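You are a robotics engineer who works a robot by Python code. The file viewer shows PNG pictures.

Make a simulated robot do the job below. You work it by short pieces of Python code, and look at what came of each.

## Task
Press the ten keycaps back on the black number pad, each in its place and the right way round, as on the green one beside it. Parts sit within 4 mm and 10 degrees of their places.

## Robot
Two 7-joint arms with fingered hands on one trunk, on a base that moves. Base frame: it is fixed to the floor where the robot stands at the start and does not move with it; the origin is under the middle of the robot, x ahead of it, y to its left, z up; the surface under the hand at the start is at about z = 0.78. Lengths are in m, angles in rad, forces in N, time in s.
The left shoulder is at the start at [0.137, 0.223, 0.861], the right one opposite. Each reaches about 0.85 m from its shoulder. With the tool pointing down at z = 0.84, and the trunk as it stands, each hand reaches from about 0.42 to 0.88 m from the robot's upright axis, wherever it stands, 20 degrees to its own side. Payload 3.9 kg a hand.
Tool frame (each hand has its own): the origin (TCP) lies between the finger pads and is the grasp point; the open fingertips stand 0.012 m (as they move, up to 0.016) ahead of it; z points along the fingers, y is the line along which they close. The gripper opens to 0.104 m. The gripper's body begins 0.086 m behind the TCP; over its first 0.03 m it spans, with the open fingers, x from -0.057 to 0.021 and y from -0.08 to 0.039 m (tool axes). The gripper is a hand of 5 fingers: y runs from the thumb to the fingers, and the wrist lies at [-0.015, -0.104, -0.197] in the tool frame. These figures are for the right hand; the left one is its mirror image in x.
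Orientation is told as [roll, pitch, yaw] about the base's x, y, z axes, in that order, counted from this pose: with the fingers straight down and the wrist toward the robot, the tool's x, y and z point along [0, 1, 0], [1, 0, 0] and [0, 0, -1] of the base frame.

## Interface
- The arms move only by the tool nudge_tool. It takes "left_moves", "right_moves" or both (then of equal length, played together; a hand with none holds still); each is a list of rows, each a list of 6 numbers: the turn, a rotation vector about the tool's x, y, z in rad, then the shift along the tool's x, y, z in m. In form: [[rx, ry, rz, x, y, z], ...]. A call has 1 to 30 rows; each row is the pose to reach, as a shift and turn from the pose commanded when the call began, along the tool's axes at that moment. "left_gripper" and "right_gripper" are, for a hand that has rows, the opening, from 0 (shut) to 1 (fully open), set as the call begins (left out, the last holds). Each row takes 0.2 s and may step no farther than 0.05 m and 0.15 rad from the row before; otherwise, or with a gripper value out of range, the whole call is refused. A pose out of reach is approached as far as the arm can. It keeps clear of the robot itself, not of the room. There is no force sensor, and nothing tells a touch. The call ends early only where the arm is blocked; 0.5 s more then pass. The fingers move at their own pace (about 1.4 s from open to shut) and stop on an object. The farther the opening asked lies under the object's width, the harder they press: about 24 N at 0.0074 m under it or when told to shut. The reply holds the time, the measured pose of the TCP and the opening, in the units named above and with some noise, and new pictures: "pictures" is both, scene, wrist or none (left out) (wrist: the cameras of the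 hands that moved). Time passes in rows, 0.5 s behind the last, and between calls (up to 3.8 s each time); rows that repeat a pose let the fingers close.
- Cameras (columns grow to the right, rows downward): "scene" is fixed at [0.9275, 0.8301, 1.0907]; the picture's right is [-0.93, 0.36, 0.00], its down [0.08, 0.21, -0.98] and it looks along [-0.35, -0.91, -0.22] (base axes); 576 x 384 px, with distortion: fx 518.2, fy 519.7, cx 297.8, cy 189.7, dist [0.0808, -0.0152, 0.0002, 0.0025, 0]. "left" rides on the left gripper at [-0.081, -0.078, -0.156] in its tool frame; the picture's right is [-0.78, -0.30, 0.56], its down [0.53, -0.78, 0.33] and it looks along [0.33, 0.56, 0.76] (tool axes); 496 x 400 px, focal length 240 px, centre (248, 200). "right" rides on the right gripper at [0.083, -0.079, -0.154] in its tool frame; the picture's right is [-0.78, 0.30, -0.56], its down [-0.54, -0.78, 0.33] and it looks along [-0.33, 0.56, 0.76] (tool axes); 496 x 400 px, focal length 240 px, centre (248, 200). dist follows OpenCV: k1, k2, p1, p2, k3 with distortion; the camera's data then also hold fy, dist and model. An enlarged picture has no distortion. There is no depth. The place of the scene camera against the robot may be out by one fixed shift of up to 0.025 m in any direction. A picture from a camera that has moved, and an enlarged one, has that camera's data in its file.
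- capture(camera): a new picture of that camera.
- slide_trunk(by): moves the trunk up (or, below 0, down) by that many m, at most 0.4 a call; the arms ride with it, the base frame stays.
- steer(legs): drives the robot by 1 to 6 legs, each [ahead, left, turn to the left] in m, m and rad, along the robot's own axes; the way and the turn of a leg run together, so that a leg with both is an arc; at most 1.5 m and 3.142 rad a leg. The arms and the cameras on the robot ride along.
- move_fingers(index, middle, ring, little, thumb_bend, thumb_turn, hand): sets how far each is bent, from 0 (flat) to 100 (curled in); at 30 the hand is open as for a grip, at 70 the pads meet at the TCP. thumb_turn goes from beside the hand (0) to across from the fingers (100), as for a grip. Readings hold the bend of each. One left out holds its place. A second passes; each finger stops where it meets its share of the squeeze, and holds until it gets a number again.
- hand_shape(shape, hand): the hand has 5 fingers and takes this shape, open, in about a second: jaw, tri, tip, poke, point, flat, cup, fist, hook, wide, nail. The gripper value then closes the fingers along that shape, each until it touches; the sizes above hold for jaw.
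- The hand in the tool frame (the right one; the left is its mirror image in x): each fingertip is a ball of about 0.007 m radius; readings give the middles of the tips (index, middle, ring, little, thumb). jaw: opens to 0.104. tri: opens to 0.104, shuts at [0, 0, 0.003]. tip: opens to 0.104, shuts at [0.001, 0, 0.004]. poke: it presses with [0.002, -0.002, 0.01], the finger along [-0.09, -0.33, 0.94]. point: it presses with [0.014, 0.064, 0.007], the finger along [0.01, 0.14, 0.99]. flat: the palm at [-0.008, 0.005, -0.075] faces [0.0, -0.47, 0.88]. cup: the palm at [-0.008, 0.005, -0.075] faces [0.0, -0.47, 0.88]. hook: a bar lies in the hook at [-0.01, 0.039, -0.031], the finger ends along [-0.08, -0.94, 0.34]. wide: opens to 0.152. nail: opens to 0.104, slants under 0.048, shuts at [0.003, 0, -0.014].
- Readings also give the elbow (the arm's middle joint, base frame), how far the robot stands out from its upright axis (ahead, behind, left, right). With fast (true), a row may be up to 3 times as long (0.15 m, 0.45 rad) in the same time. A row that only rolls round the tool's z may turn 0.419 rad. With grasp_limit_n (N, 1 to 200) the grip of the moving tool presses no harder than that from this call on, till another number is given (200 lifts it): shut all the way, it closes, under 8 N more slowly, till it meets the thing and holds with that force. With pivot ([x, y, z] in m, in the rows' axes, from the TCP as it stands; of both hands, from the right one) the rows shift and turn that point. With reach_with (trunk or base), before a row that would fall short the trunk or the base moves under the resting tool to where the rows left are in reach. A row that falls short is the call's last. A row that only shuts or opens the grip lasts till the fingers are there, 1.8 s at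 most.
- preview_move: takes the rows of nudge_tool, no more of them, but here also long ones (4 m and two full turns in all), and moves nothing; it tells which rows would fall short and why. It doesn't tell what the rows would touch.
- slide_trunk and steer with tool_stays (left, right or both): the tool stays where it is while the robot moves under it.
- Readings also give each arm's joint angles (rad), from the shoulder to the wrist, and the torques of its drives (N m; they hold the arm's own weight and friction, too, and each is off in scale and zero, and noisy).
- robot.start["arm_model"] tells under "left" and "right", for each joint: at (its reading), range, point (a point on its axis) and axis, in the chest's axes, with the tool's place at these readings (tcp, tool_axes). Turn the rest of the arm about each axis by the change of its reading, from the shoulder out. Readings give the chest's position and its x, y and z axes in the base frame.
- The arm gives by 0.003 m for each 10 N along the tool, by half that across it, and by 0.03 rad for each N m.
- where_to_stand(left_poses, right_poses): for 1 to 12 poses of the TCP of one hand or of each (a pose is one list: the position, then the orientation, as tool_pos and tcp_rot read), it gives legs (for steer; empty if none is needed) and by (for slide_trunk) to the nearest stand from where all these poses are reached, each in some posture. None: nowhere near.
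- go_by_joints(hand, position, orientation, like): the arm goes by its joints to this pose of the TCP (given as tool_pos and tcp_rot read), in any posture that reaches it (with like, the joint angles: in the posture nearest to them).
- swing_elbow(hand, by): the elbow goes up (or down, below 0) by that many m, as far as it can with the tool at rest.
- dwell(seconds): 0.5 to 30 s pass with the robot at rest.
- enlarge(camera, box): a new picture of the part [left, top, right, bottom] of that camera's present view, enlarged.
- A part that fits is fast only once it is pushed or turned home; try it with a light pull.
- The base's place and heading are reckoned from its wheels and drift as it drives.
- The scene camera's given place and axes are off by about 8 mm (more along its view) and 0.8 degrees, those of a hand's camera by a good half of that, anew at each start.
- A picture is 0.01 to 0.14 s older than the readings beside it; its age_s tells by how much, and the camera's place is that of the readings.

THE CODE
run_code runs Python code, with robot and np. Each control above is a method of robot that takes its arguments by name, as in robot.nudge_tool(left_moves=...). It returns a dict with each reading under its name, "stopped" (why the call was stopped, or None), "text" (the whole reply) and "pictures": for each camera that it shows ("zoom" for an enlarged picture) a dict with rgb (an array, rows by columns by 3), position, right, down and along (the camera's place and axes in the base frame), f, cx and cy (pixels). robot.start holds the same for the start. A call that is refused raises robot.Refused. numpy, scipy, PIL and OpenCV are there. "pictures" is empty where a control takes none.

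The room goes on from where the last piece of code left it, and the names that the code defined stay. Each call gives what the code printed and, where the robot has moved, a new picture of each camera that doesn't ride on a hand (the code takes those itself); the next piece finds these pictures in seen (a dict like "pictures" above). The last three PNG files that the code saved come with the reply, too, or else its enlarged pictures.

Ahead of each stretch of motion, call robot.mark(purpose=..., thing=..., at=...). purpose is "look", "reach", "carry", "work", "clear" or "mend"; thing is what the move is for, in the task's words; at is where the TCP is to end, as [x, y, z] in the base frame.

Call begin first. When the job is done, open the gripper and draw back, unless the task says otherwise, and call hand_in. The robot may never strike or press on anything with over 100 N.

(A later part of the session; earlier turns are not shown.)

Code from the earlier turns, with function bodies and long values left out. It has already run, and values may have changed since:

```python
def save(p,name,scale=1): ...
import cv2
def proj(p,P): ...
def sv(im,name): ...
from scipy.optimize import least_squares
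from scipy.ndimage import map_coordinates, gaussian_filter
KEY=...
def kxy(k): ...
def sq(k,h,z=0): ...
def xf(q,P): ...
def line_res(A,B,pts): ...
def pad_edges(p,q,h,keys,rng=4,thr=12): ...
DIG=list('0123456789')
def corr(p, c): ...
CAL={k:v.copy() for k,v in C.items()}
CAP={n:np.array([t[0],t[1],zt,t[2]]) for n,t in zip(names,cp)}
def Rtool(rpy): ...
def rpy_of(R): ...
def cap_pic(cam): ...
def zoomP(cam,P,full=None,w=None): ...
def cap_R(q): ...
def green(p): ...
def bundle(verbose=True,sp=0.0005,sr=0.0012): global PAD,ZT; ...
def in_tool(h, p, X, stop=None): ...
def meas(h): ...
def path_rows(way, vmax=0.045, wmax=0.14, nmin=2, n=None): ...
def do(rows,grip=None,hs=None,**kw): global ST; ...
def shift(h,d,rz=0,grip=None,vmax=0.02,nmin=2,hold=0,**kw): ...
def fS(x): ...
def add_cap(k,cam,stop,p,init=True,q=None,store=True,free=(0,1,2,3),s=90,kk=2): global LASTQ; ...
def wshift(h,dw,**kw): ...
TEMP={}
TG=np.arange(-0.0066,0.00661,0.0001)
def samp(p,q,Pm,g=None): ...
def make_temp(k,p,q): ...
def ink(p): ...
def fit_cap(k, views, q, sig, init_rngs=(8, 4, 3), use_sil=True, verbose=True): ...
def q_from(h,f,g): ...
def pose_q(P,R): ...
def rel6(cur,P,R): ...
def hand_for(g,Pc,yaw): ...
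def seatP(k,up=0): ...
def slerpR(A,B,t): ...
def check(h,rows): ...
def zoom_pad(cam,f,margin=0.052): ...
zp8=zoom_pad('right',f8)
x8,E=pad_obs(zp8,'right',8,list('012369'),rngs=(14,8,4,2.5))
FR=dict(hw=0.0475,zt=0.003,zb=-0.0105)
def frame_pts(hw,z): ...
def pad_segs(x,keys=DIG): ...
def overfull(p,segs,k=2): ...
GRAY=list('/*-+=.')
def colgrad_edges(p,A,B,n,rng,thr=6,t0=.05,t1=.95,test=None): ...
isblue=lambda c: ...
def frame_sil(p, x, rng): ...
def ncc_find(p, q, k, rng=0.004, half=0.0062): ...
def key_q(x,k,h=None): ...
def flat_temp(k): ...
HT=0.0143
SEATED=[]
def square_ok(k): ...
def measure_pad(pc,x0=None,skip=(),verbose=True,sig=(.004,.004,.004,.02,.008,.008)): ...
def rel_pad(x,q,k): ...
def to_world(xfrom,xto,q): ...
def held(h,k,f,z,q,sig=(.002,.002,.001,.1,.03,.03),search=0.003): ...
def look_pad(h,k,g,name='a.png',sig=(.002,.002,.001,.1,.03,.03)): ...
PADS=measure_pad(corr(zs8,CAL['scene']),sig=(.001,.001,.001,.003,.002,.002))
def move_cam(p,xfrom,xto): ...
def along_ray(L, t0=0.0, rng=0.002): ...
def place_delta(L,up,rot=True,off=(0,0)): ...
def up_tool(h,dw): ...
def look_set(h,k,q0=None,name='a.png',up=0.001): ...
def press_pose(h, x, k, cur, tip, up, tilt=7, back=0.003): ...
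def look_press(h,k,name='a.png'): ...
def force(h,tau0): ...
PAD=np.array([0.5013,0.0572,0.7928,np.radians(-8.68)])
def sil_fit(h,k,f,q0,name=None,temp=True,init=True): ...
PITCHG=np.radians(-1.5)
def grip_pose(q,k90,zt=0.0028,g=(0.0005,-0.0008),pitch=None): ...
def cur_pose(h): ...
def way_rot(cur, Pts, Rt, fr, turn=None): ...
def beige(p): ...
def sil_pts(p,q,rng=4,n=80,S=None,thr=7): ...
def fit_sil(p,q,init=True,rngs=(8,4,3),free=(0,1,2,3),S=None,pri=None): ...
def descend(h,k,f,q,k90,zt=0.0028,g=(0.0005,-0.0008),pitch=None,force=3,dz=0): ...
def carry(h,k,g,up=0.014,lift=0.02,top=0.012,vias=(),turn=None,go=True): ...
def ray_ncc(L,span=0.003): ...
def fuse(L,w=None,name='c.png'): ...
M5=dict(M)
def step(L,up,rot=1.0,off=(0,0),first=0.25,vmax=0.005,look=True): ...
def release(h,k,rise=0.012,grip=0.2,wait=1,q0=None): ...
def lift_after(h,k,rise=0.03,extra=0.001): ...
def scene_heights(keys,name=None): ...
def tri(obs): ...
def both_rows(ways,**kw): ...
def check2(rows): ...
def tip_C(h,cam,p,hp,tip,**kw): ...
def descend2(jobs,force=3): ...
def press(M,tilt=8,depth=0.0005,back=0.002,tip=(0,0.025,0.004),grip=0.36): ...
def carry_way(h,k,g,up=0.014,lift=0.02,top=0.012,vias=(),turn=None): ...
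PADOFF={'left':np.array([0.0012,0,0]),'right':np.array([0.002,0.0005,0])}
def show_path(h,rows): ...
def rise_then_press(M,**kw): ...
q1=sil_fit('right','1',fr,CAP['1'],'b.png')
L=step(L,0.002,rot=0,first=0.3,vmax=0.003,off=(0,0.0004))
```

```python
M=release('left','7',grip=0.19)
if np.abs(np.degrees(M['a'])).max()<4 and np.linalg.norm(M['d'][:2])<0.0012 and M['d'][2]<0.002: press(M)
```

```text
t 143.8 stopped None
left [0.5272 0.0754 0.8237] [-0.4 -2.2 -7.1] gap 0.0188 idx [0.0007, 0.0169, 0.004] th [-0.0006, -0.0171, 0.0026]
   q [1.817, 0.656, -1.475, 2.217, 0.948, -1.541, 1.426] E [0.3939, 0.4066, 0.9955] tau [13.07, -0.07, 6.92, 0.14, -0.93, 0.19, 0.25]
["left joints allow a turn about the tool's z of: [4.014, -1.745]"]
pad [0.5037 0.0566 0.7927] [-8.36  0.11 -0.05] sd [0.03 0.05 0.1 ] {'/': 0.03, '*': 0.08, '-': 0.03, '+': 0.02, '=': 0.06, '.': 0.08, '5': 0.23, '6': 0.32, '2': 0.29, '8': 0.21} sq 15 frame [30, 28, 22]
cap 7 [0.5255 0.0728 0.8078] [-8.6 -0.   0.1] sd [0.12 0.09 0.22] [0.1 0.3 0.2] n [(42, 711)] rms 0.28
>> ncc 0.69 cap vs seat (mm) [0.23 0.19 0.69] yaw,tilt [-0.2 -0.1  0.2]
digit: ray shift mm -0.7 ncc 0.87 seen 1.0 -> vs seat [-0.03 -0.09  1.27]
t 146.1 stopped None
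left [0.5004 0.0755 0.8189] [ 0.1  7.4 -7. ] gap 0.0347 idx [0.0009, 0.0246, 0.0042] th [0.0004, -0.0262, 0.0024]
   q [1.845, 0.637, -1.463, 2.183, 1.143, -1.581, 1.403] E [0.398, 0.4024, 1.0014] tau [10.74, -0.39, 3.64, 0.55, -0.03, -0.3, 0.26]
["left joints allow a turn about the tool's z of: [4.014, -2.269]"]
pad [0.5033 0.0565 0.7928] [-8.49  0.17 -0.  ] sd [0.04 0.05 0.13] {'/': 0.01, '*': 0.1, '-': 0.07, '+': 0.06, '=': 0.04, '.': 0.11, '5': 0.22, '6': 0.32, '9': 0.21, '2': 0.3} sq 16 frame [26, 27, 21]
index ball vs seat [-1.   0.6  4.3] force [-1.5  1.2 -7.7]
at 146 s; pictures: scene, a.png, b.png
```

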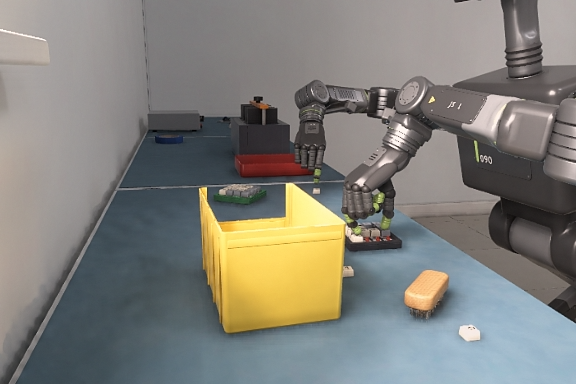

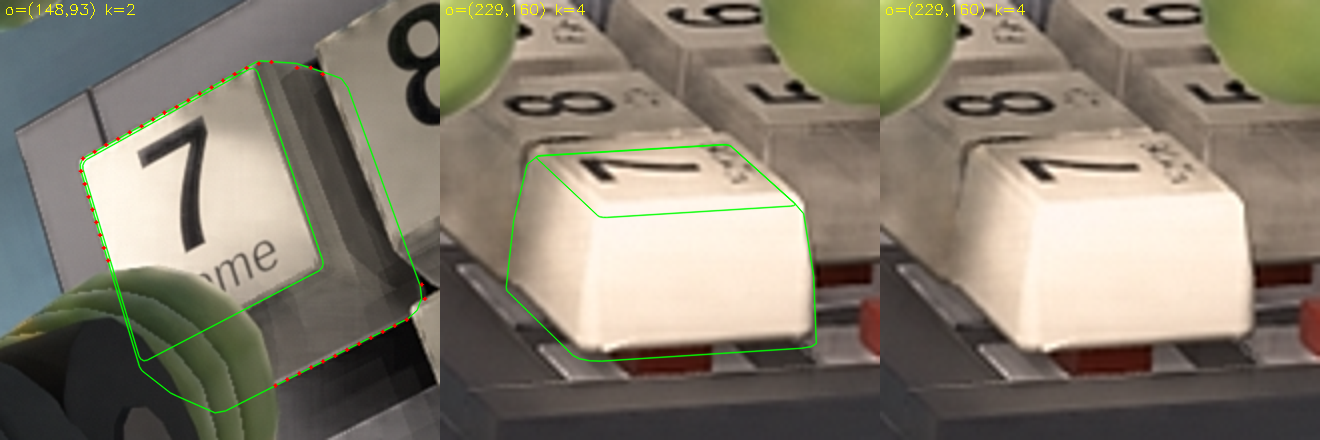

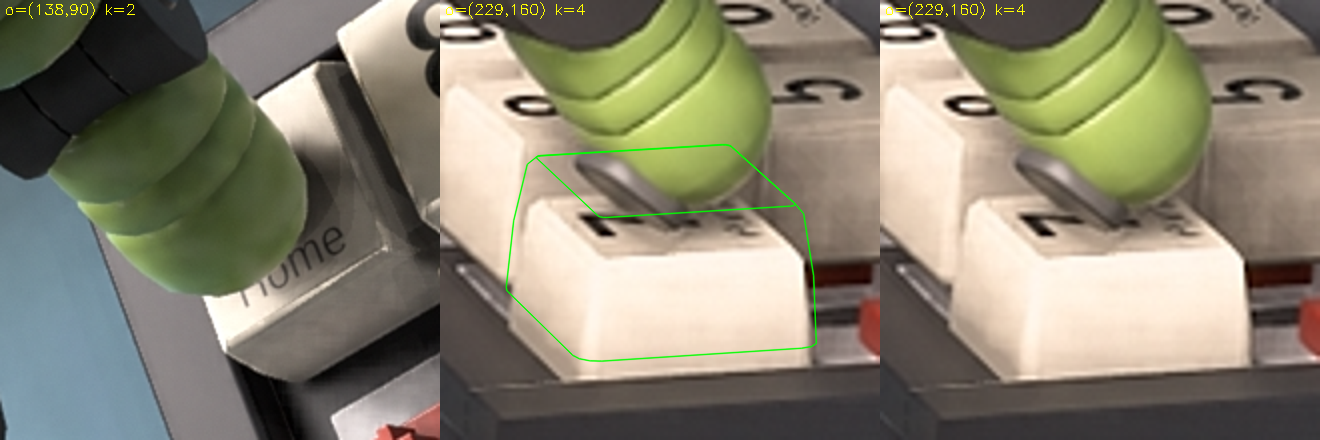

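```python
SEATED.append('7'); cl=cur_pose('left'); Pg,Rg=grip_pose(CAP['0'],-2,g=(-0.0005,-0.0005)); Ph=Pg+[0,0,0.027]; print(np.degrees(rpy_of(Rg)))
rl=path_rows(way_rot(cl,[cl[0]+[0,0.004,0.028],[0.52,0.22,0.875],[0.541,0.365,0.855],Ph],Rg,[0,.5,.95,1])); show_path('left',rl)
Pb=seatP('0',0.016); y0=rpy_of(Rg)[2]; y1=PAD[3]-np.pi
back=[rel6(cl,Pg,Rg),rel6(cl,Pg+[0,0,.03],Rg)]+[rel6(cl,Pg+(Pb-Pg)*t+[0,0,0.05*np.sin(np.pi*t)+0.03*(1-t)],Rtool([0,PITCHG,y0+(y1-y0)*t])) for t in np.linspace(.07,1,15)]+[rel6(cl,Pb-[0,0,.012],Rtool([0,PITCHG,y1])),rel6(cl,Pb+[0.025,-0.004,-0.008],Rtool([0,np.radians(8),y1]))]
ok=check('left',rl); check('left',np.vstack([rl[::2],back]))
```

```text
[ 0.     -1.5    -6.5428]
left [(0.5, 0.076, 0.825), (0.502, 0.09, 0.855), (0.513, 0.167, 0.872), (0.524, 0.247, 0.874), (0.535, 0.325, 0.866), (0.543, 0.378, 0.843), (0.544, 0.391, 0.821)]
preview: every row is in reach 13
preview: left hand would fall short: row 24, 25, 26 (row 24: joint 3, 7 at its end (1 is at the shoulder); short by 0.004 m and 0.785 rad; another posture of the arm reaches the last pose; with reach_with the robot looks for a place from which the rows are in reach) 26
at 146 s; pictures: scene
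```

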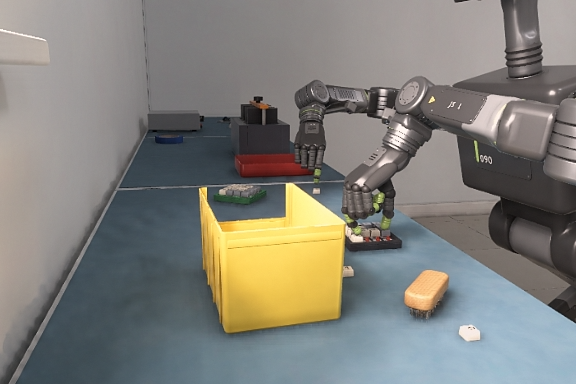

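```python
def unwrap(rows):
    o=[]; prev_=np.zeros(3)
    for x in rows:
        x=np.array(x,float); n=np.linalg.norm(x[:3])
        if n>1e-6:
            alt=x[:3]*(1-2*np.pi/n)
            if np.linalg.norm(alt-prev_)<np.linalg.norm(x[:3]-prev_): x[:3]=alt
        prev_=x[:3]; o.append(x)
    return np.array(o)
check('left',unwrap(np.vstack([rl[::2],back])))
_way_rot=way_rot
def way_rot(*a,**k): return list(unwrap(_way_rot(*a,**k)))
```

```text
preview: every row is in reach 26
at 146 s; pictures: scene
```

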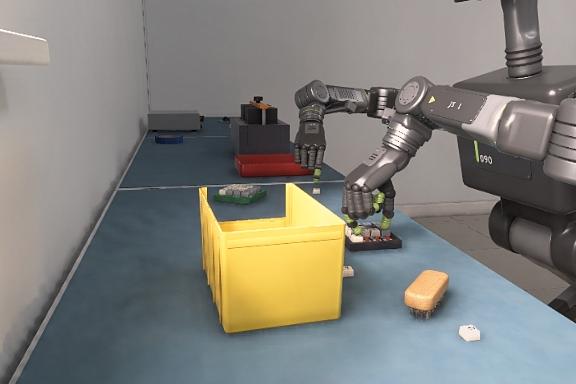

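```python
robot.mark(purpose='reach',thing='keycaps 0 and 1',at=Pg.round(3).tolist())
r=do({'left':rl},{'left':0.31})
scene_heights('569287','c.png')
fl=cap_pic('left'); fr=cap_pic('right')
q0_=sil_fit('left','0',fl,CAP['0'],'a.png'); q1=sil_fit('right','1',fr,q1,init=False)
```

```text
t 149.9 stopped None
left [0.5443 0.3932 0.8168] [ 0.  -0.9 -6.6] gap 0.0315 idx [0.0009, 0.0246, 0.0042] th [-0.0004, -0.0242, 0.0025]
   q [1.656, 1.499, -1.333, 2.004, 1.316, -1.037, 0.454] E [0.1646, 0.5477, 0.9943] tau [8.35, 1.43, 7.6, 0.06, -0.44, 0.63, 0.37]
["left joints allow a turn about the tool's z of: [3.142, -2.618]"]
{'5': 'dz 0.0 dx -0.2 (0.94)', '6': 'dz 0.0 dx -0.4 (0.96)', '9': 'dz 0.0 dx -0.2 (0.95)', '2': 'dz 0.0 dx -0.2 (0.93)', '8': 'dz 0.0 dx -0.4 (0.95)', '7': 'dz 0.1 dx -0.2 (0.95)'}
cap 0 [0.5454 0.3884 0.791 ] 173.6 n 81 e 0.03 in tool [-4.4 -0.1 27.6]
cap 1 [ 0.4201 -0.3386  0.7908] 66.7 n 91 e 0.02 in tool [ 1.  -3.2 28.2]
at 150 s; pictures: scene, c.png, a.png
```

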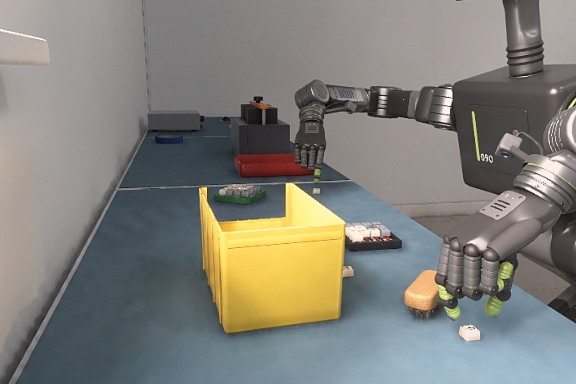

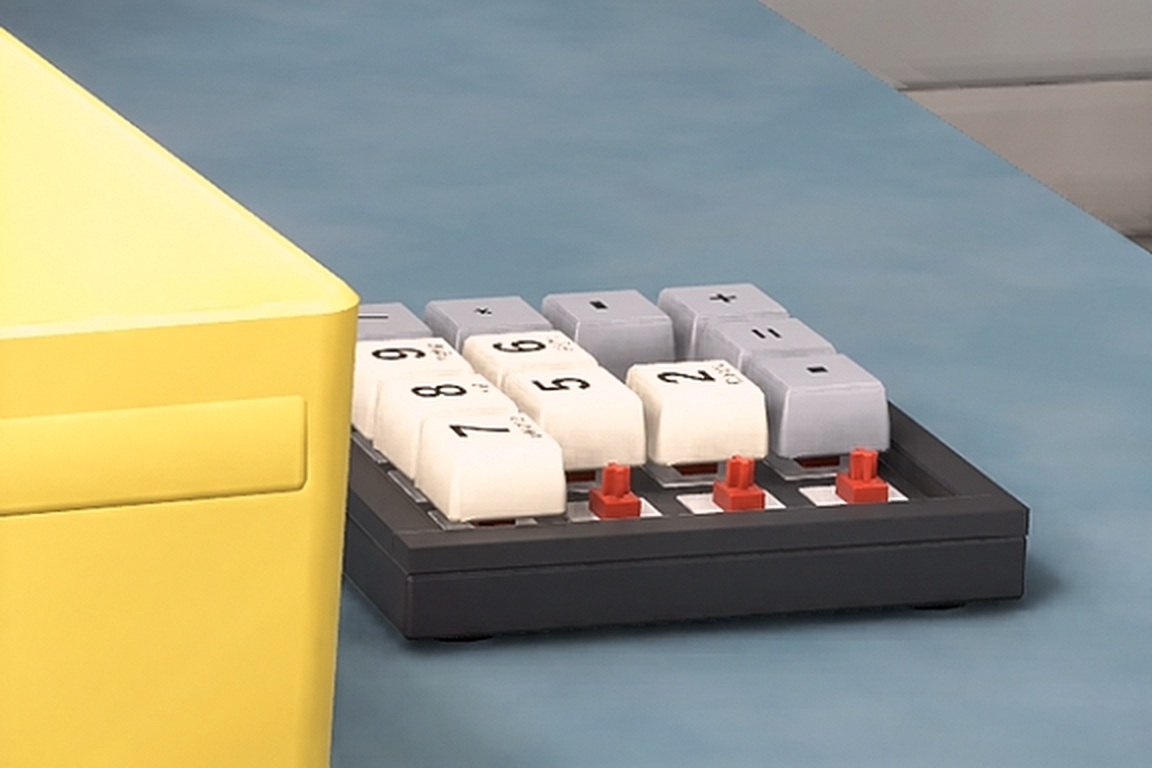

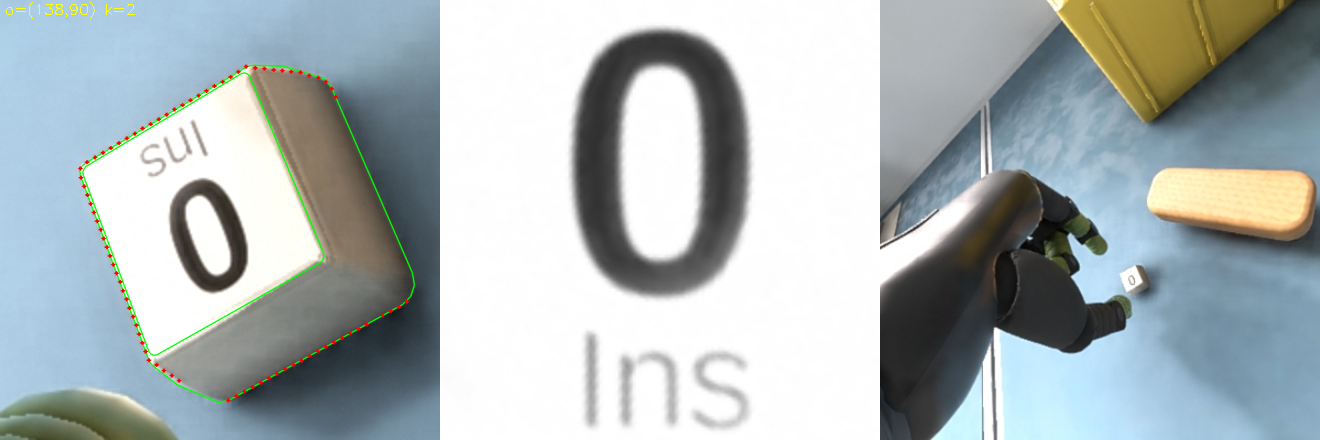

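```python
robot.mark(purpose='reach',thing='keycaps 0 and 1',at=[0.545,0.388,0.794])
GH=descend2({'left':('0',fl,q0_,-2,0.0031),'right':('1',fr,q1,0,0.0028)})
save(zoomP('scene',q0_[:3]),'c.png')
```

```text
left delta [-0.011  -0.0012 -0.0047 -0.0038  0.0004  0.0245]
right delta [-0.0041 -0.0014  0.003   0.0005 -0.0028  0.0254]
t 151.6 stopped None
left [0.5418 0.3869 0.7931] [-0.1 -1.3 -6.2] gap 0.0315 idx [0.0009, 0.0246, 0.0042] th [-0.0004, -0.0242, 0.0025]
   q [1.613, 1.506, -1.356, 2.033, 1.251, -0.976, 0.513] E [0.1623, 0.5501, 0.9877] tau [7.85, 1.63, 7.3, 0.65, -0.53, 0.7, 0.32]
right [ 0.4226 -0.3392  0.7932] [ 0.2 -1.7 66.3] gap 0.0313 idx [-0.0004, 0.0233, 0.0037] th [0.0003, -0.0235, 0.0028]
   q [1.977, 1.679, -1.721, 2.094, 2.053, -1.101, -0.86] E [0.1063, -0.5525, 0.9843] tau [4.57, -1.6, 6.44, -0.05, 0.53, 0.41, -0.05]
["left joints allow a turn about the tool's z of: [3.316, -2.443]", "right joints allow a turn about the tool's z of: [1.222, -2.793]"]
t 153.1 stopped None
left [0.5415 0.3872 0.7933] [-0.1 -1.3 -6.2] gap 0.0101 idx [-0.0009, 0.0121, 0.0045] th [-0.0001, -0.0151, 0.0033]
   q [1.613, 1.508, -1.356, 2.033, 1.251, -0.976, 0.511] E [0.1623, 0.5501, 0.9877] tau [7.9, 2.21, 7.37, 0.35, -0.42, 0.61, 0.35]
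right [ 0.4226 -0.3394  0.7932] [ 0.2 -1.7 66.3] gap 0.0138 idx [0.0012, 0.0148, 0.0041] th [0.0006, -0.0125, 0.0024]
   q [1.977, 1.679, -1.721, 2.094, 2.053, -1.101, -0.86] E [0.1063, -0.5525, 0.9843] tau [4.52, -2.03, 6.15, 0.09, 0.43, 0.48, 0.01]
["left joints allow a turn about the tool's z of: [3.316, -2.443]", "right joints allow a turn about the tool's z of: [1.222, -2.793]"]
cap 0 [0.5435 0.3893 0.7913] [172.9   0.3  -0.5] sd [0.11 0.1  0.2 ] [0.2 0.2 0.2] n [(41, 875)] rms 0.51
   ncc 0.91 in tool [ 1.4  -0.21  2.75] tilt [-179.7    1.9  -89.1]
cap 1 [ 0.4214 -0.3365  0.7918] [68.3  0.6 -0.2] sd [0.08 0.04 0.12] [0.1 0.2 0.2] n [(49, 837)] rms 0.26
   ncc 0.87 in tool [1.76 1.38 2.02] tilt [-179.6   -1.5   88.2]
at 153 s; pictures: scene, b.png, c.png
```

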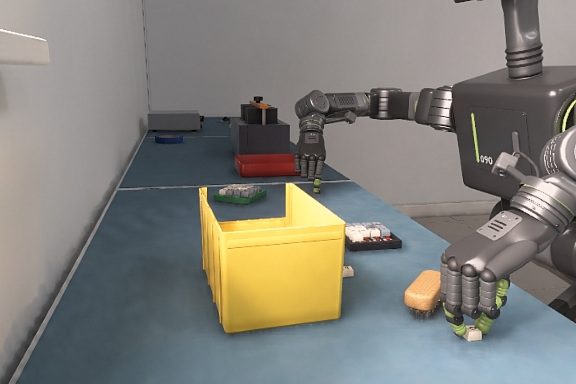

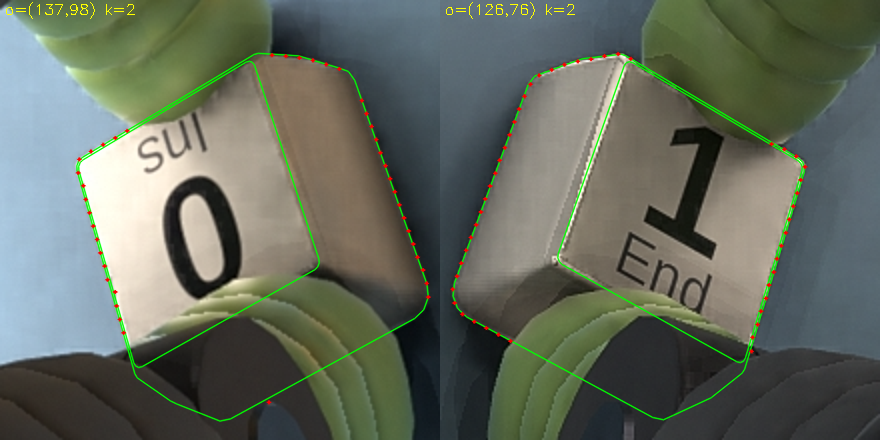

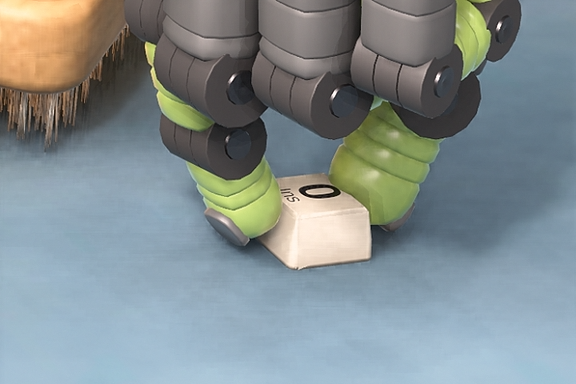

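```python
PADOFF['right']=np.array([0.0015,0.001,-0.0005])
wr,Pt=carry_way('right','1',GH['right'],up=0.016,lift=0.02); rows=path_rows(wr,vmax=0.042); show_path('right',rows)
robot.mark(purpose='carry',thing='keycap 1',at=(Pt-[0,0,0.014]).round(3).tolist())
if check('right',rows):
    r=do({'right':rows}); L=fuse(look_pad('right','1',GH['right']))
```

```text
right [(0.423, -0.338, 0.798), (0.426, -0.32, 0.82), (0.436, -0.255, 0.834), (0.448, -0.174, 0.842), (0.458, -0.101, 0.843), (0.47, -0.023, 0.842), (0.48, 0.043, 0.837), (0.485, 0.076, 0.827)]
preview: every row is in reach 16
t 157.4 stopped None
right [0.4827 0.0779 0.824 ] [ -0.3  -1.7 -10.3] gap 0.0139 idx [0.0012, 0.0148, 0.0041] th [0.0013, -0.0126, 0.0032]
   q [2.075, 0.017, -1.691, 1.923, 1.182, -1.707, 2.066] E [0.4385, -0.2079, 1.0737] tau [13.5, 2.07, 5.99, -1.6, -0.66, -0.36, -0.03]
["right joints allow a turn about the tool's z of: [1.222, -4.538]"]
pad [0.5009 0.0589 0.7933] [-8.74 -0.13 -0.01] sd [0.58 0.52 0.98] {} sq 4 frame [10]
cap 1 [0.4863 0.0793 0.8218] [-9.3  0.3 -0.4] sd [0.05 0.07 0.12] [0.1 0.2 0.2] n [(48, 921)] rms 0.44
   ncc 0.9 in tool [1.82 1.25 2.05] tilt [-179.5   -1.2   89.1]
>> cap vs seat (mm) [ 1.45 -1.21 14.27] yaw,tilt [-0.5  0.4 -0.4]
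digit: ray shift mm -0.9 ncc 0.4 seen 0.81 -> vs seat [ 1.08 -0.86 15.  ]
ray shift mm -0.69 n 64 med 0.37 -> vs seat [ 1.16 -0.94 14.83]
== fused [ 1.25 -1.02 14.66] [-0.5  0.4 -0.4] in tool [2.  1.1 1.6]
at 157 s; pictures: scene, a.png
```

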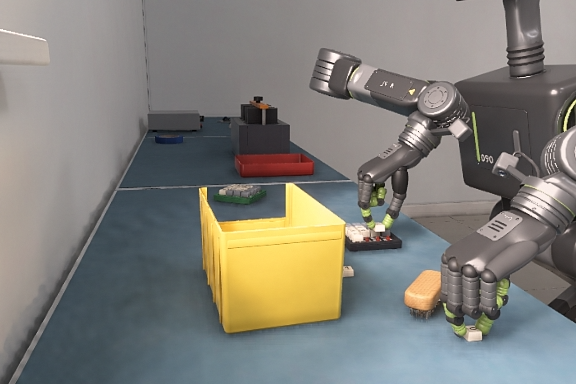

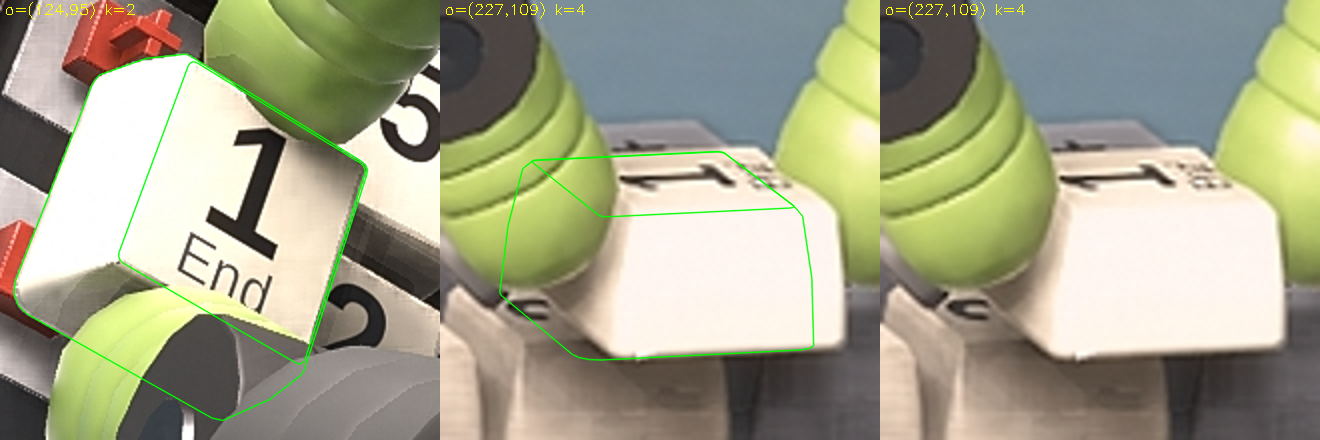

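```python
pc=corr(L['zp'],CAL['right']); sv(overfull(pc,pad_segs(np.r_[PAD,0,0],list('041'))),'a.png')
for k in GRAY+SEATED: print(k,ncc_find(pc,key_q(np.r_[PAD,0,0],k),k,0.006)[:2])
```

```text
/ (array([-0.0006,  0.0012,  0.    ]), 0.15989357233047485)
* (array([0.005 , 0.0038, 0.    ]), 0.2810215353965759)
- (array([-0.0008, -0.0037,  0.    ]), 0.4730329215526581)
+ (array([0., 0., 0.]), 0)
= (array([ 0.0055, -0.0011,  0.    ]), 0.290161669254303)
. (array([0.    , 0.0036, 0.    ]), 0.43735215067863464)
5 (array([0.0018, 0.0014, 0.    ]), 0.7096425890922546)
6 (array([-0.0055,  0.0059,  0.    ]), 0.1911095529794693)
9 (array([0., 0., 0.]), 0)
2 (array([0.0018, 0.0014, 0.    ]), 0.5054307579994202)
8 (array([0., 0., 0.]), 0)
7 (array([0.0018, 0.0013, 0.    ]), 0.7964897155761719)
at 157 s; pictures: a.png
```

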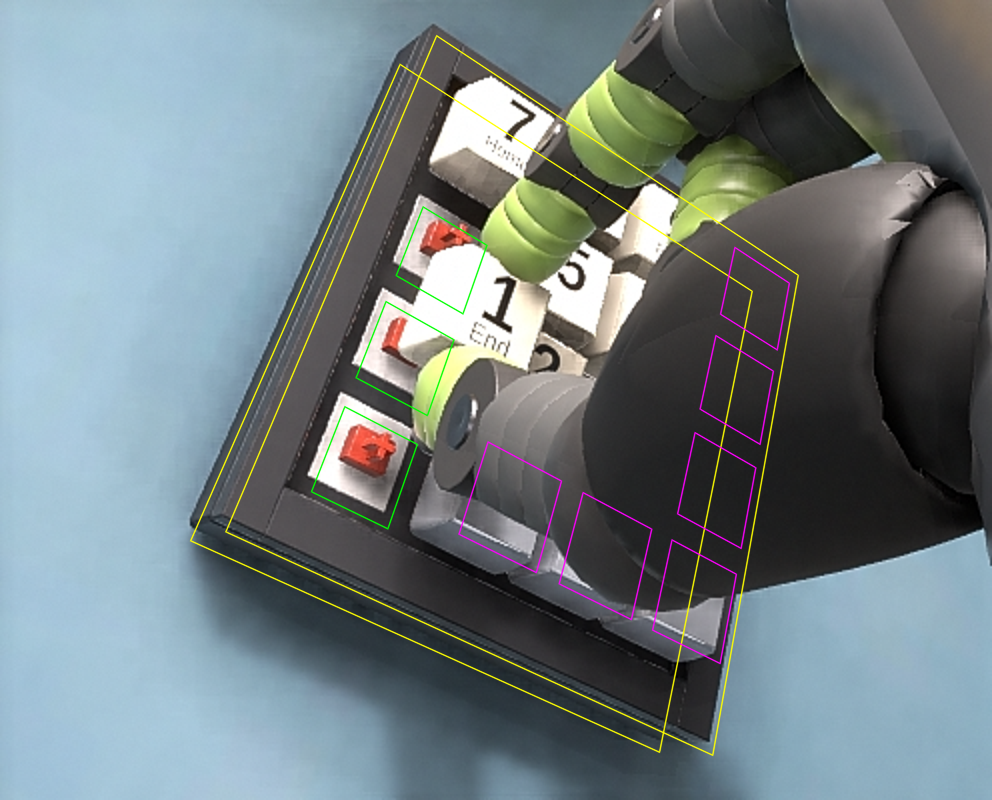

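```python
def frame_sil(p,x,rng,lv=('zt','zb')):
    out=[]; top=xf(x,frame_pts(FR['hw'],FR['zt'])); bot=xf(x,frame_pts(FR['hw'],FR['zb'])); cen=top.mean(0); cu=proj(p,cen)
    for i in range(4):
        j=(i+1)%4; nrm=(top[i]+top[j])/2-cen; lvl='zb' if nrm@(p['position']-top[i])>0 else 'zt'
        if lvl not in lv: continue
        A,B=proj(p,(top if lvl=='zt' else bot)[[i,j]]); d=B-A; sg=np.sign((A-cu)@np.array([-d[1],d[0]])); blue=lambda c:c[2]>c[0]*1.15+4 and c[2]>55
        pts=colgrad_edges(p,A,B,30,rng,thr=4,test=(lambda a,b:blue(a) and b[2]<a[2]-12) if sg>0 else (lambda a,b:blue(b) and a[2]<b[2]-12))
        if len(pts)>=4: out.append((i,j,lvl,pts))
    return out
for zp_,x_,cam in((zp8,x8,'right'),(M['zp'],M['x'],'left'),(M5['zp'],M5['x'],'right'),(L['zs'],PADS,'scene')):
    pc_=corr(zp_,CAL[cam])
    for i,j,lvl,pts in frame_sil(pc_,x_,6,('zb',)):
        zz=np.arange(-0.014,-0.007,0.0001); e=[np.median(line_res(*proj(pc_,xf(x_,frame_pts(FR['hw'],z)))[[i,j]],pts)) for z in zz]; v=cap_R(x_).T@(pc_['position']-xf(x_,frame_pts(FR['hw'],0))[[i,j]].mean(0))
        print(cam,i,len(pts),'zb',zz[np.argmin(np.abs(e))].round(4),'res',np.min(np.abs(e)).round(2),'slope',round(abs(v[1 if i%2 else 0])/v[2],2))
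```

```text
scene 0 5 zb -0.0098 res 0.1 slope 0.94
scene 3 26 zb -0.012 res 0.02 slope 2.78
at 157 s; pictures: none, as the robot has not moved
```

```python
_frame_sil=frame_sil
def frame_sil(p,x,rng): return _frame_sil(p,x,rng,('zt',))
def ncc_find(p,q,k,rng=0.004,half=0.0066):
    g=np.arange(-66-int(rng*1e4),66+int(rng*1e4)+1)[::-1]*1e-4; X,Y=np.meshgrid(g,g,indexing='ij'); I=gaussian_filter(samp(p,q,np.stack([X,Y,0*X],-1)).astype(np.float32),1)
    Tm=TEMP[k].astype(np.float32); Tg=gaussian_filter(Tm,1.5); n=len(g)-len(Tm); best_=(np.zeros(3),0,None)
    for rows_ in([(2,131),(2,92),(2,55),(45,92),(92,131)] if k in DIG else [(4,129)]):
        m=np.zeros(Tm.shape,bool); m[rows_[0]:rows_[1],10:-10]=True; ys,xs=np.where((Tm<0.55)&m)
        if len(ys)<30: continue
        pd=8 if k in DIG else 12; y0,y1,x0,x1=max(ys.min()-pd,0),min(ys.max()+pd,len(Tm)),max(xs.min()-pd,0),min(xs.max()+pd,len(Tm))
        S=cv2.matchTemplate(np.ascontiguousarray(I[y0:y1+n,x0:x1+n]),np.ascontiguousarray(Tg[y0:y1,x0:x1]),cv2.TM_CCOEFF_NORMED); i,j=np.unravel_index(S.argmax(),S.shape)
        if i in(0,S.shape[0]-1) or j in(0,S.shape[1]-1): continue
        sub=lambda a,b,c:0.5*(a-c)/(a-2*b+c); di,dj=i+sub(*S[i-1:i+2,j]),j+sub(*S[i,j-1:j+2]); sc=float(S.max())-(0.04 if rows_[1]-rows_[0]<60 else 0)
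        if sc>best_[1]: best_=(np.array([(n/2-di)*1e-4,(n/2-dj)*1e-4,0]),sc,np.array([TG[::-1][(y0+y1)//2],TG[::-1][(x0+x1)//2],0]))
        if sc>0.92: break
    return best_
# where each seated digit really is in the pad frame (small play on the stem), learnt from a clear view
KOFF={k:np.zeros(3) for k in KEY}
def measure_pad(pc,x0=None,skip=(),verbose=True,sig=(.004,.004,.004,.01,.006,.006)):
    x0=np.r_[PAD if x0 is None else x0,0,0][:6]; x=x0.copy(); sig=np.array(sig); keys=[k for k in DIG if k not in SEATED]
    px=pc['f']/((x[:3]-pc['position'])@pc['along'])*1e-3
    for it,(rt,re) in enumerate([(0.0045,None),(0.0015,1.2),(0.0008,0.6)]):
        M=[]
        for k in GRAY+[k for k in SEATED if k not in skip]:
            q=key_q(x,k); d,sc,cen=ncc_find(pc,q,k,rt)
            if sc>0.88: M.append((k,kxy(k)+[0,0,HT]+cen+KOFF[k],proj(pc,xf(q,cen+d))))
        E=pad_edges(pc,x,0.007,[k for k in keys if k not in skip],max(2.5,re*px)) if re else []; Fs=frame_sil(pc,x,max(2.5,re*px)) if re else []
        def f(x):
            o=[(x-x0)/sig]
            for k,Pm,uv in M: o.append((proj(pc,xf(x,Pm))-uv)/((0.07 if k in GRAY else 0.1)*px))
            for k,i,pts in E:
                uv=proj(pc,xf(x,sq(k,0.007))); o.append(line_res(uv[i],uv[(i+1)%4],pts)/(0.2*px))
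            for i,j,lvl,pts in Fs:
                uv=proj(pc,xf(x,frame_pts(FR['hw'],FR[lvl]))); o.append(line_res(uv[i],uv[j],pts)/(0.3*px))
            return np.concatenate(o)
        s=least_squares(f,x,x_scale=[.001]*3+[.01]*3,loss='cauchy' if it else 'soft_l1',f_scale=1 if it else 3); x=s.x
    sd=np.sqrt(np.diag(np.linalg.inv(s.jac.T@s.jac)))
    if verbose: print('pad',x[:3],np.degrees(x[3:]).round(2),'sd',(sd[:3]*1e3).round(2),{k:float((np.linalg.norm(proj(pc,xf(x,Pm))-uv)/px).round(2)) for k,Pm,uv in M},'sq',len(E),'frame',[len(a[3]) for a in Fs])
    return x
S_=list(SEATED); SEATED.clear(); SEATED.extend([]) 
pcl=corr(M['zp'],CAL['left']); xl_=M['x']; SEATED.extend(S_)
for k in SEATED:
    d,sc,cen=ncc_find(pcl,key_q(xl_,k),k,0.002); print(k,(d*1e3).round(2),round(sc,2))
L=fuse(look_pad('right','1',GH['right']))
```

```text
5 [-0.19 -0.12  0.  ] 0.96
6 [-0.24  0.17  0.  ] 0.96
9 [-0.1  -0.19  0.  ] 0.93
2 [-0.21 -0.16  0.  ] 0.97
8 [-0.13  0.17  0.  ] 0.97
7 [0.6  0.45 0.  ] 0.96
pad [0.5033 0.0585 0.7931] [-8.81 -0.15  0.18] sd [0.18 0.2  0.31] {'7': 0.32} sq 7 frame [12, 9]
cap 1 [0.4863 0.0793 0.8218] [-9.3  0.3 -0.4] sd [0.05 0.07 0.12] [0.1 0.2 0.2] n [(48, 921)] rms 0.45
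   ncc 0.92 in tool [1.82 1.25 2.05] tilt [-179.5   -1.2   89.1]
>> cap vs seat (mm) [-1.03 -1.22 14.36] yaw,tilt [-0.5  0.4 -0.6]
digit: ray shift mm -0.9 ncc 0.93 seen 0.81 -> vs seat [-1.41 -0.86 15.1 ]
ray shift mm -0.52 n 75 med 0.24 -> vs seat [-1.25 -1.01 14.78]
== fused [-1.36 -0.91 15.  ] [-0.5  0.4 -0.6] in tool [2.1 0.9 1.4]
at 157 s; pictures: a.png
```

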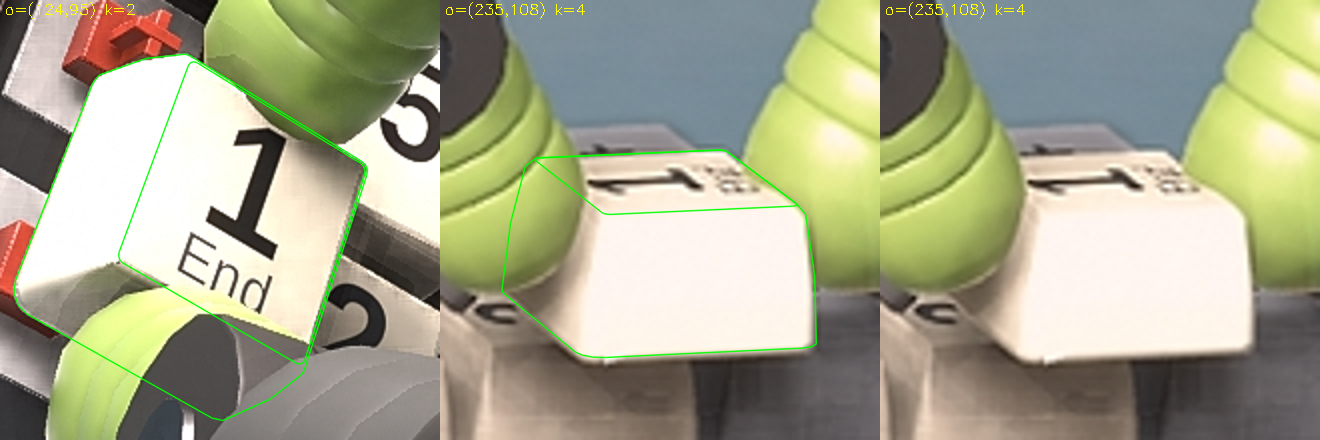

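```python
for k,v in {'5':(-.19,-.12),'6':(-.24,.17),'9':(-.1,-.19),'2':(-.21,-.16),'8':(-.13,.17),'7':(-.15,0)}.items(): KOFF[k]=np.r_[v,0]*1e-3
L=step(L,0.0048,rot=0,first=0.2,vmax=0.004,off=(-0.0006,-0.0003))
```

```text
t 158.8 stopped None
right [0.4851 0.0788 0.8137] [ -0.3  -1.7 -10.3] gap 0.0139 idx [0.0012, 0.0148, 0.0041] th [0.0013, -0.0126, 0.0032]
   q [2.056, 0.012, -1.71, 1.916, 1.157, -1.695, 2.072] E [0.4403, -0.2058, 1.066] tau [13.61, 2.2, 5.95, -1.37, -0.65, -0.35, -0.06]
["right joints allow a turn about the tool's z of: [1.222, -4.538]"]
pad [0.5013 0.0579 0.7944] [-8.9  -0.12  0.07] sd [0.18 0.19 0.28] {'5': 0.06} sq 7 frame [9, 10]
cap 1 [0.4864 0.0796 0.8123] [-9.3  0.1 -0.7] sd [0.06 0.07 0.13] [0.1 0.2 0.2] n [(48, 921)] rms 0.45
   ncc 0.92 in tool [1.68 1.39 2.34] tilt [-179.7   -1.    89. ]
>> cap vs seat (mm) [ 1.04 -0.02  3.56] yaw,tilt [-0.4  0.2 -0.7]
digit: ray shift mm -1.0 ncc 0.88 seen 0.9 -> vs seat [0.62 0.38 4.37]
ray shift mm -0.75 n 73 med 0.24 -> vs seat [0.72 0.28 4.17]
== fused [0.65 0.35 4.31] [-0.4  0.2 -0.7] in tool [2.  1.  1.6]
at 159 s; pictures: scene, a.png
```

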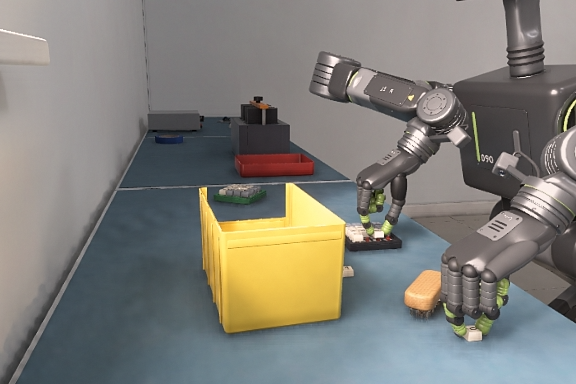

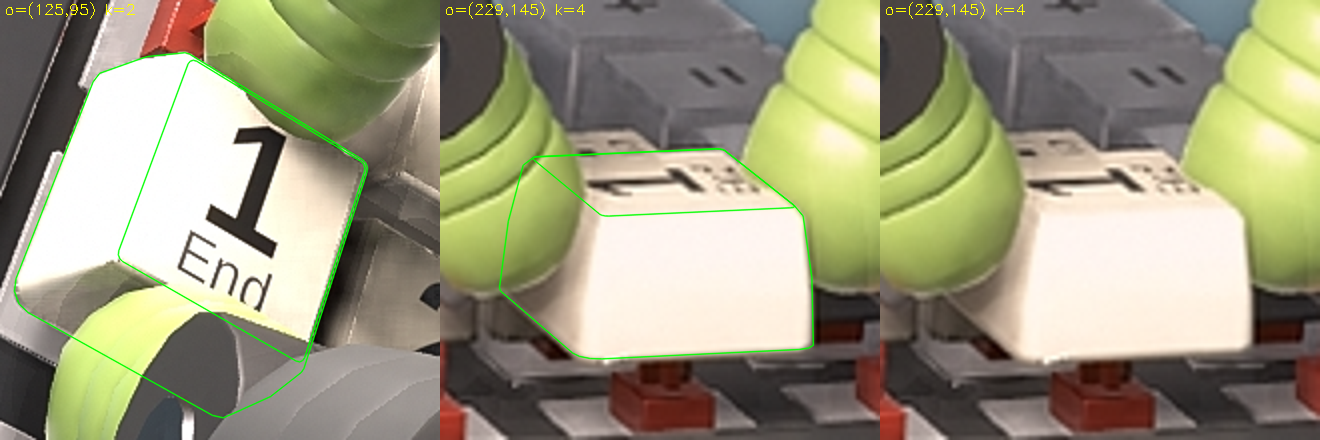

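```python
robot.mark(purpose='work',thing='keycap 1',at=[0.485,0.079,0.811])
L=step(L,0.002,rot=0,first=0.25,vmax=0.003,off=(-0.0001,0.0001))
```

```text
t 159.4 stopped None
right [0.4832 0.0776 0.8105] [ -0.3  -1.7 -10.3] gap 0.0139 idx [0.0012, 0.0148, 0.0041] th [0.0013, -0.0126, 0.0032]
   q [2.053, 0.012, -1.714, 1.922, 1.154, -1.696, 2.079] E [0.4404, -0.208, 1.0672] tau [13.56, 1.05, 5.95, -1.35, -0.63, -0.32, 0.03]
["right joints allow a turn about the tool's z of: [1.222, -4.538]"]
pad [0.5022 0.059  0.7947] [-8.77 -0.18  0.12] sd [0.21 0.21 0.3 ] {'5': 0.11} sq 7 frame [9, 10]
cap 1 [0.4866 0.0798 0.8099] [-9.1 -0.2 -1. ] sd [0.06 0.07 0.13] [0.1 0.2 0.2] n [(48, 914)] rms 0.44
   ncc 0.95 in tool [1.45 1.69 2.84] tilt [-179.9   -0.8   88.9]
>> cap vs seat (mm) [ 0.35 -1.02  0.99] yaw,tilt [-0.3  0.  -1.1]
digit: ray shift mm -1.7 ncc 0.89 seen 0.89 -> vs seat [-0.36 -0.35  2.37]
ray shift mm -1.42 n 74 med 0.24 -> vs seat [-0.25 -0.46  2.14]
== fused [-0.33 -0.39  2.3 ] [-0.3  0.  -1.1] in tool [2.1 1.  1.5]
at 159 s; pictures: scene, a.png
```

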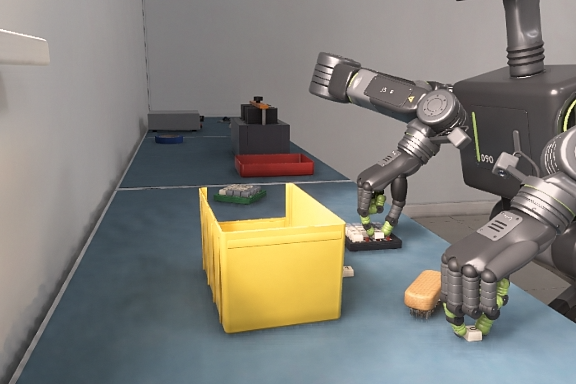

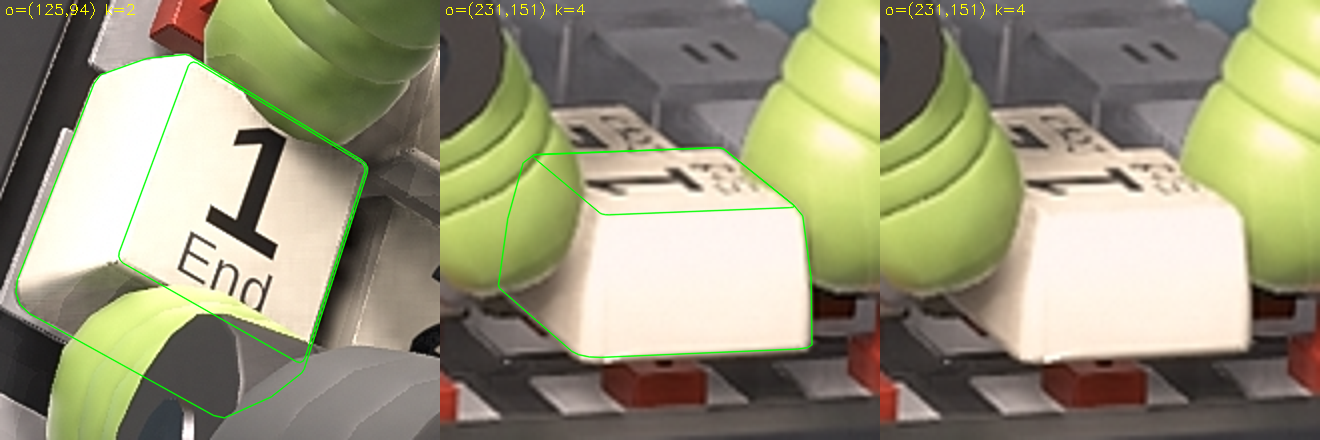

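```python
M=release('right','1',grip=0.2)
if np.abs(np.degrees(M['a'])).max()<4 and np.linalg.norm(M['d'][:2])<0.0014 and M['d'][2]<0.002: press(M)
```

```text
t 161.6 stopped None
right [0.4841 0.0796 0.8226] [ -0.3  -1.7 -10.3] gap 0.0203 idx [-0.0005, 0.0176, 0.0041] th [0.0009, -0.0181, 0.0037]
   q [2.087, 0.014, -1.7, 1.918, 1.187, -1.695, 2.068] E [0.441, -0.2079, 1.0764] tau [13.57, 1.47, 5.86, -1.45, -0.66, -0.41, 0.0]
["right joints allow a turn about the tool's z of: [1.222, -4.538]"]
pad [0.5025 0.0583 0.7946] [-8.87 -0.18  0.13] sd [0.15 0.17 0.26] {'5': 0.06, '2': 0.04, '7': 0.21} sq 8 frame [11, 8]
cap 1 [0.4868 0.0798 0.8094] [-10.7  -0.1   0.3] sd [0.06 0.08 0.14] [0.1 0.2 0.2] n [(65, 972)] rms 0.41
>> ncc 0.96 cap vs seat (mm) [ 0.2  -0.2   0.53] yaw,tilt [-1.8  0.1  0.2]
digit: ray shift mm -0.6 ncc 0.92 seen 1.0 -> vs seat [-0.04  0.03  1.04]
t 163.9 stopped None
right [0.4612 0.084  0.818 ] [ -0.3   7.6 -10.4] gap 0.0374 idx [0.0003, 0.0249, 0.0039] th [0.0, -0.0264, 0.0027]
   q [2.039, 0.028, -1.635, 1.89, 1.3, -1.682, 2.025] E [0.4442, -0.2129, 1.0628] tau [12.1, 0.67, 5.06, -0.93, -0.21, 0.03, 0.0]
["right joints allow a turn about the tool's z of: [1.396, -4.363]"]
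pad [0.5025 0.0593 0.793 ] [-8.7   0.11  0.13] sd [0.18 0.19 0.37] {'.': 0.1, '2': 0.03, '7': 0.28} sq 7 frame [10]
index ball vs seat [-1.4 -0.1  3.1] force [-1.2  1.3 -3.9]
at 164 s; pictures: scene, a.png, b.png
```

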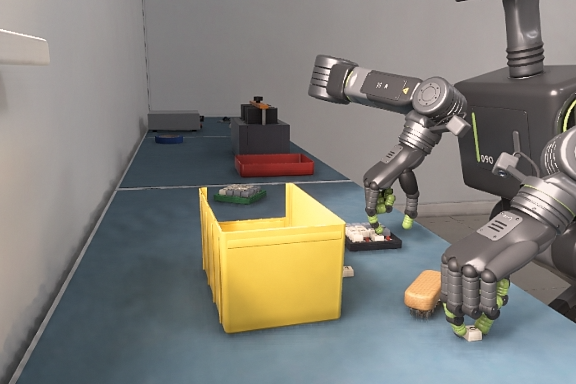

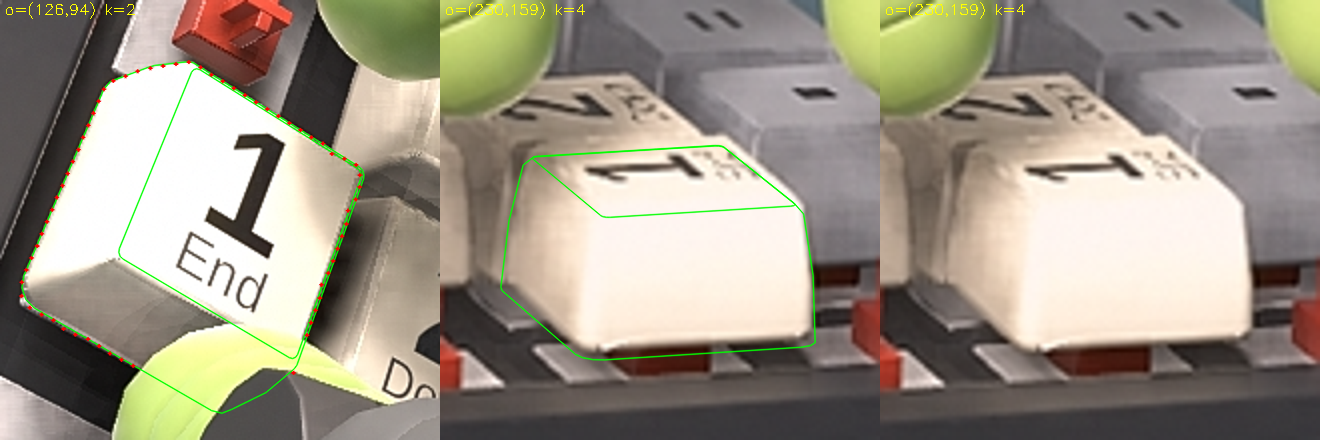

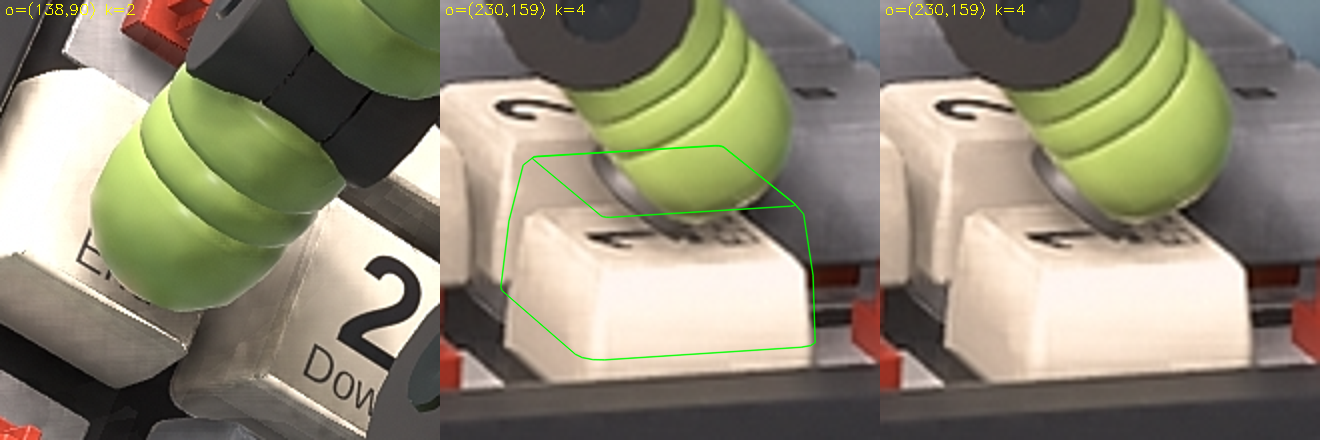

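```python
SEATED.append('1'); cl=cur_pose('left'); P4,R4=grip_pose(CAP['4'],1); Pb=seatP('4',0.016); Rb=Rtool([0,PITCHG,PAD[3]+np.pi/2])
tt=[rel6(cl,cl[0]+[0,0,0.07],cl[1]),rel6(cl,P4+[0,0,.05],R4),rel6(cl,P4,R4)]+[rel6(cl,P4+(Pb-P4)*t+[0,0,0.04*np.sin(np.pi*t)],slerpR(R4,Rb,t)) for t in np.linspace(.1,1,10)]+[rel6(cl,Pb-[0,0,.011],Rb),rel6(cl,Pb+[-0.004,-0.025,-0.008],Rtool([0,np.radians(8),PAD[3]+np.pi/2]))]
check('left',unwrap(tt))
cr=cur_pose('right'); Pg,Rg=grip_pose(CAP['3'],0); Ph=Pg+[0,0,0.026]
rr=np.vstack([np.r_[0,0,0,up_tool('right',[0,0,-0.001])],path_rows(way_rot(cr,[cr[0]+[0.002,-0.002,0.026],[0.58,-0.02,0.862],Ph+[-0.02,0.002,0.012],Ph],Rg,[0,.45,.95,1]))]); show_path('right',rr)
ok=check('right',np.vstack([rr,rel6(cr,Pg,Rg)]))
```

```text
preview: left hand would fall short: row 7, 8, 9, 10, 11, 12, 13, 14, 15 (row 7: the arm would meet the other arm; short by 0.011 m and 0.122 rad; the last pose is in reach with the trunk moved by 0.2 m; with reach_with the robot looks for a place from which the rows are in reach) 15
right [(0.462, 0.084, 0.816), (0.463, 0.083, 0.839), (0.494, 0.049, 0.861), (0.563, -0.01, 0.864), (0.631, -0.042, 0.854), (0.702, -0.066, 0.838), (0.742, -0.073, 0.822)]
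preview: every row is in reach 15
at 164 s; pictures: scene
```

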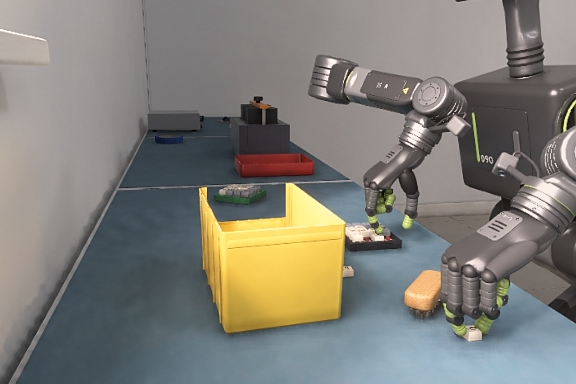

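```python
robot.mark(purpose='reach',thing='keycap 3',at=Pg.round(3).tolist())
r=do({'right':rr},{'right':0.31})
scene_heights('1')
fr=cap_pic('right'); q3=sil_fit('right','3',fr,CAP['3'],'a.png')
```

```text
t 167.8 stopped None
right [ 0.7428 -0.073   0.8171] [ -0.2  -1.1 -55.6] gap 0.0327 idx [0.0001, 0.0231, 0.0039] th [-0.0001, -0.0237, 0.0025]
   q [1.939, -0.012, -1.778, 0.822, 1.154, -1.648, 1.782] E [0.4476, -0.199, 1.0317] tau [19.31, 0.44, 4.08, -1.7, -0.67, -0.29, 0.05]
["right joints allow a turn about the tool's z of: [0.349, -2.443]"]
{'1': 'dz -0.1 dx -0.4 (0.94)'}
cap 3 [ 0.7457 -0.0748  0.79  ] -55.5 n 102 e 0.13 in tool [ 0.8  0.8 27.4]
at 168 s; pictures: scene, a.png
```

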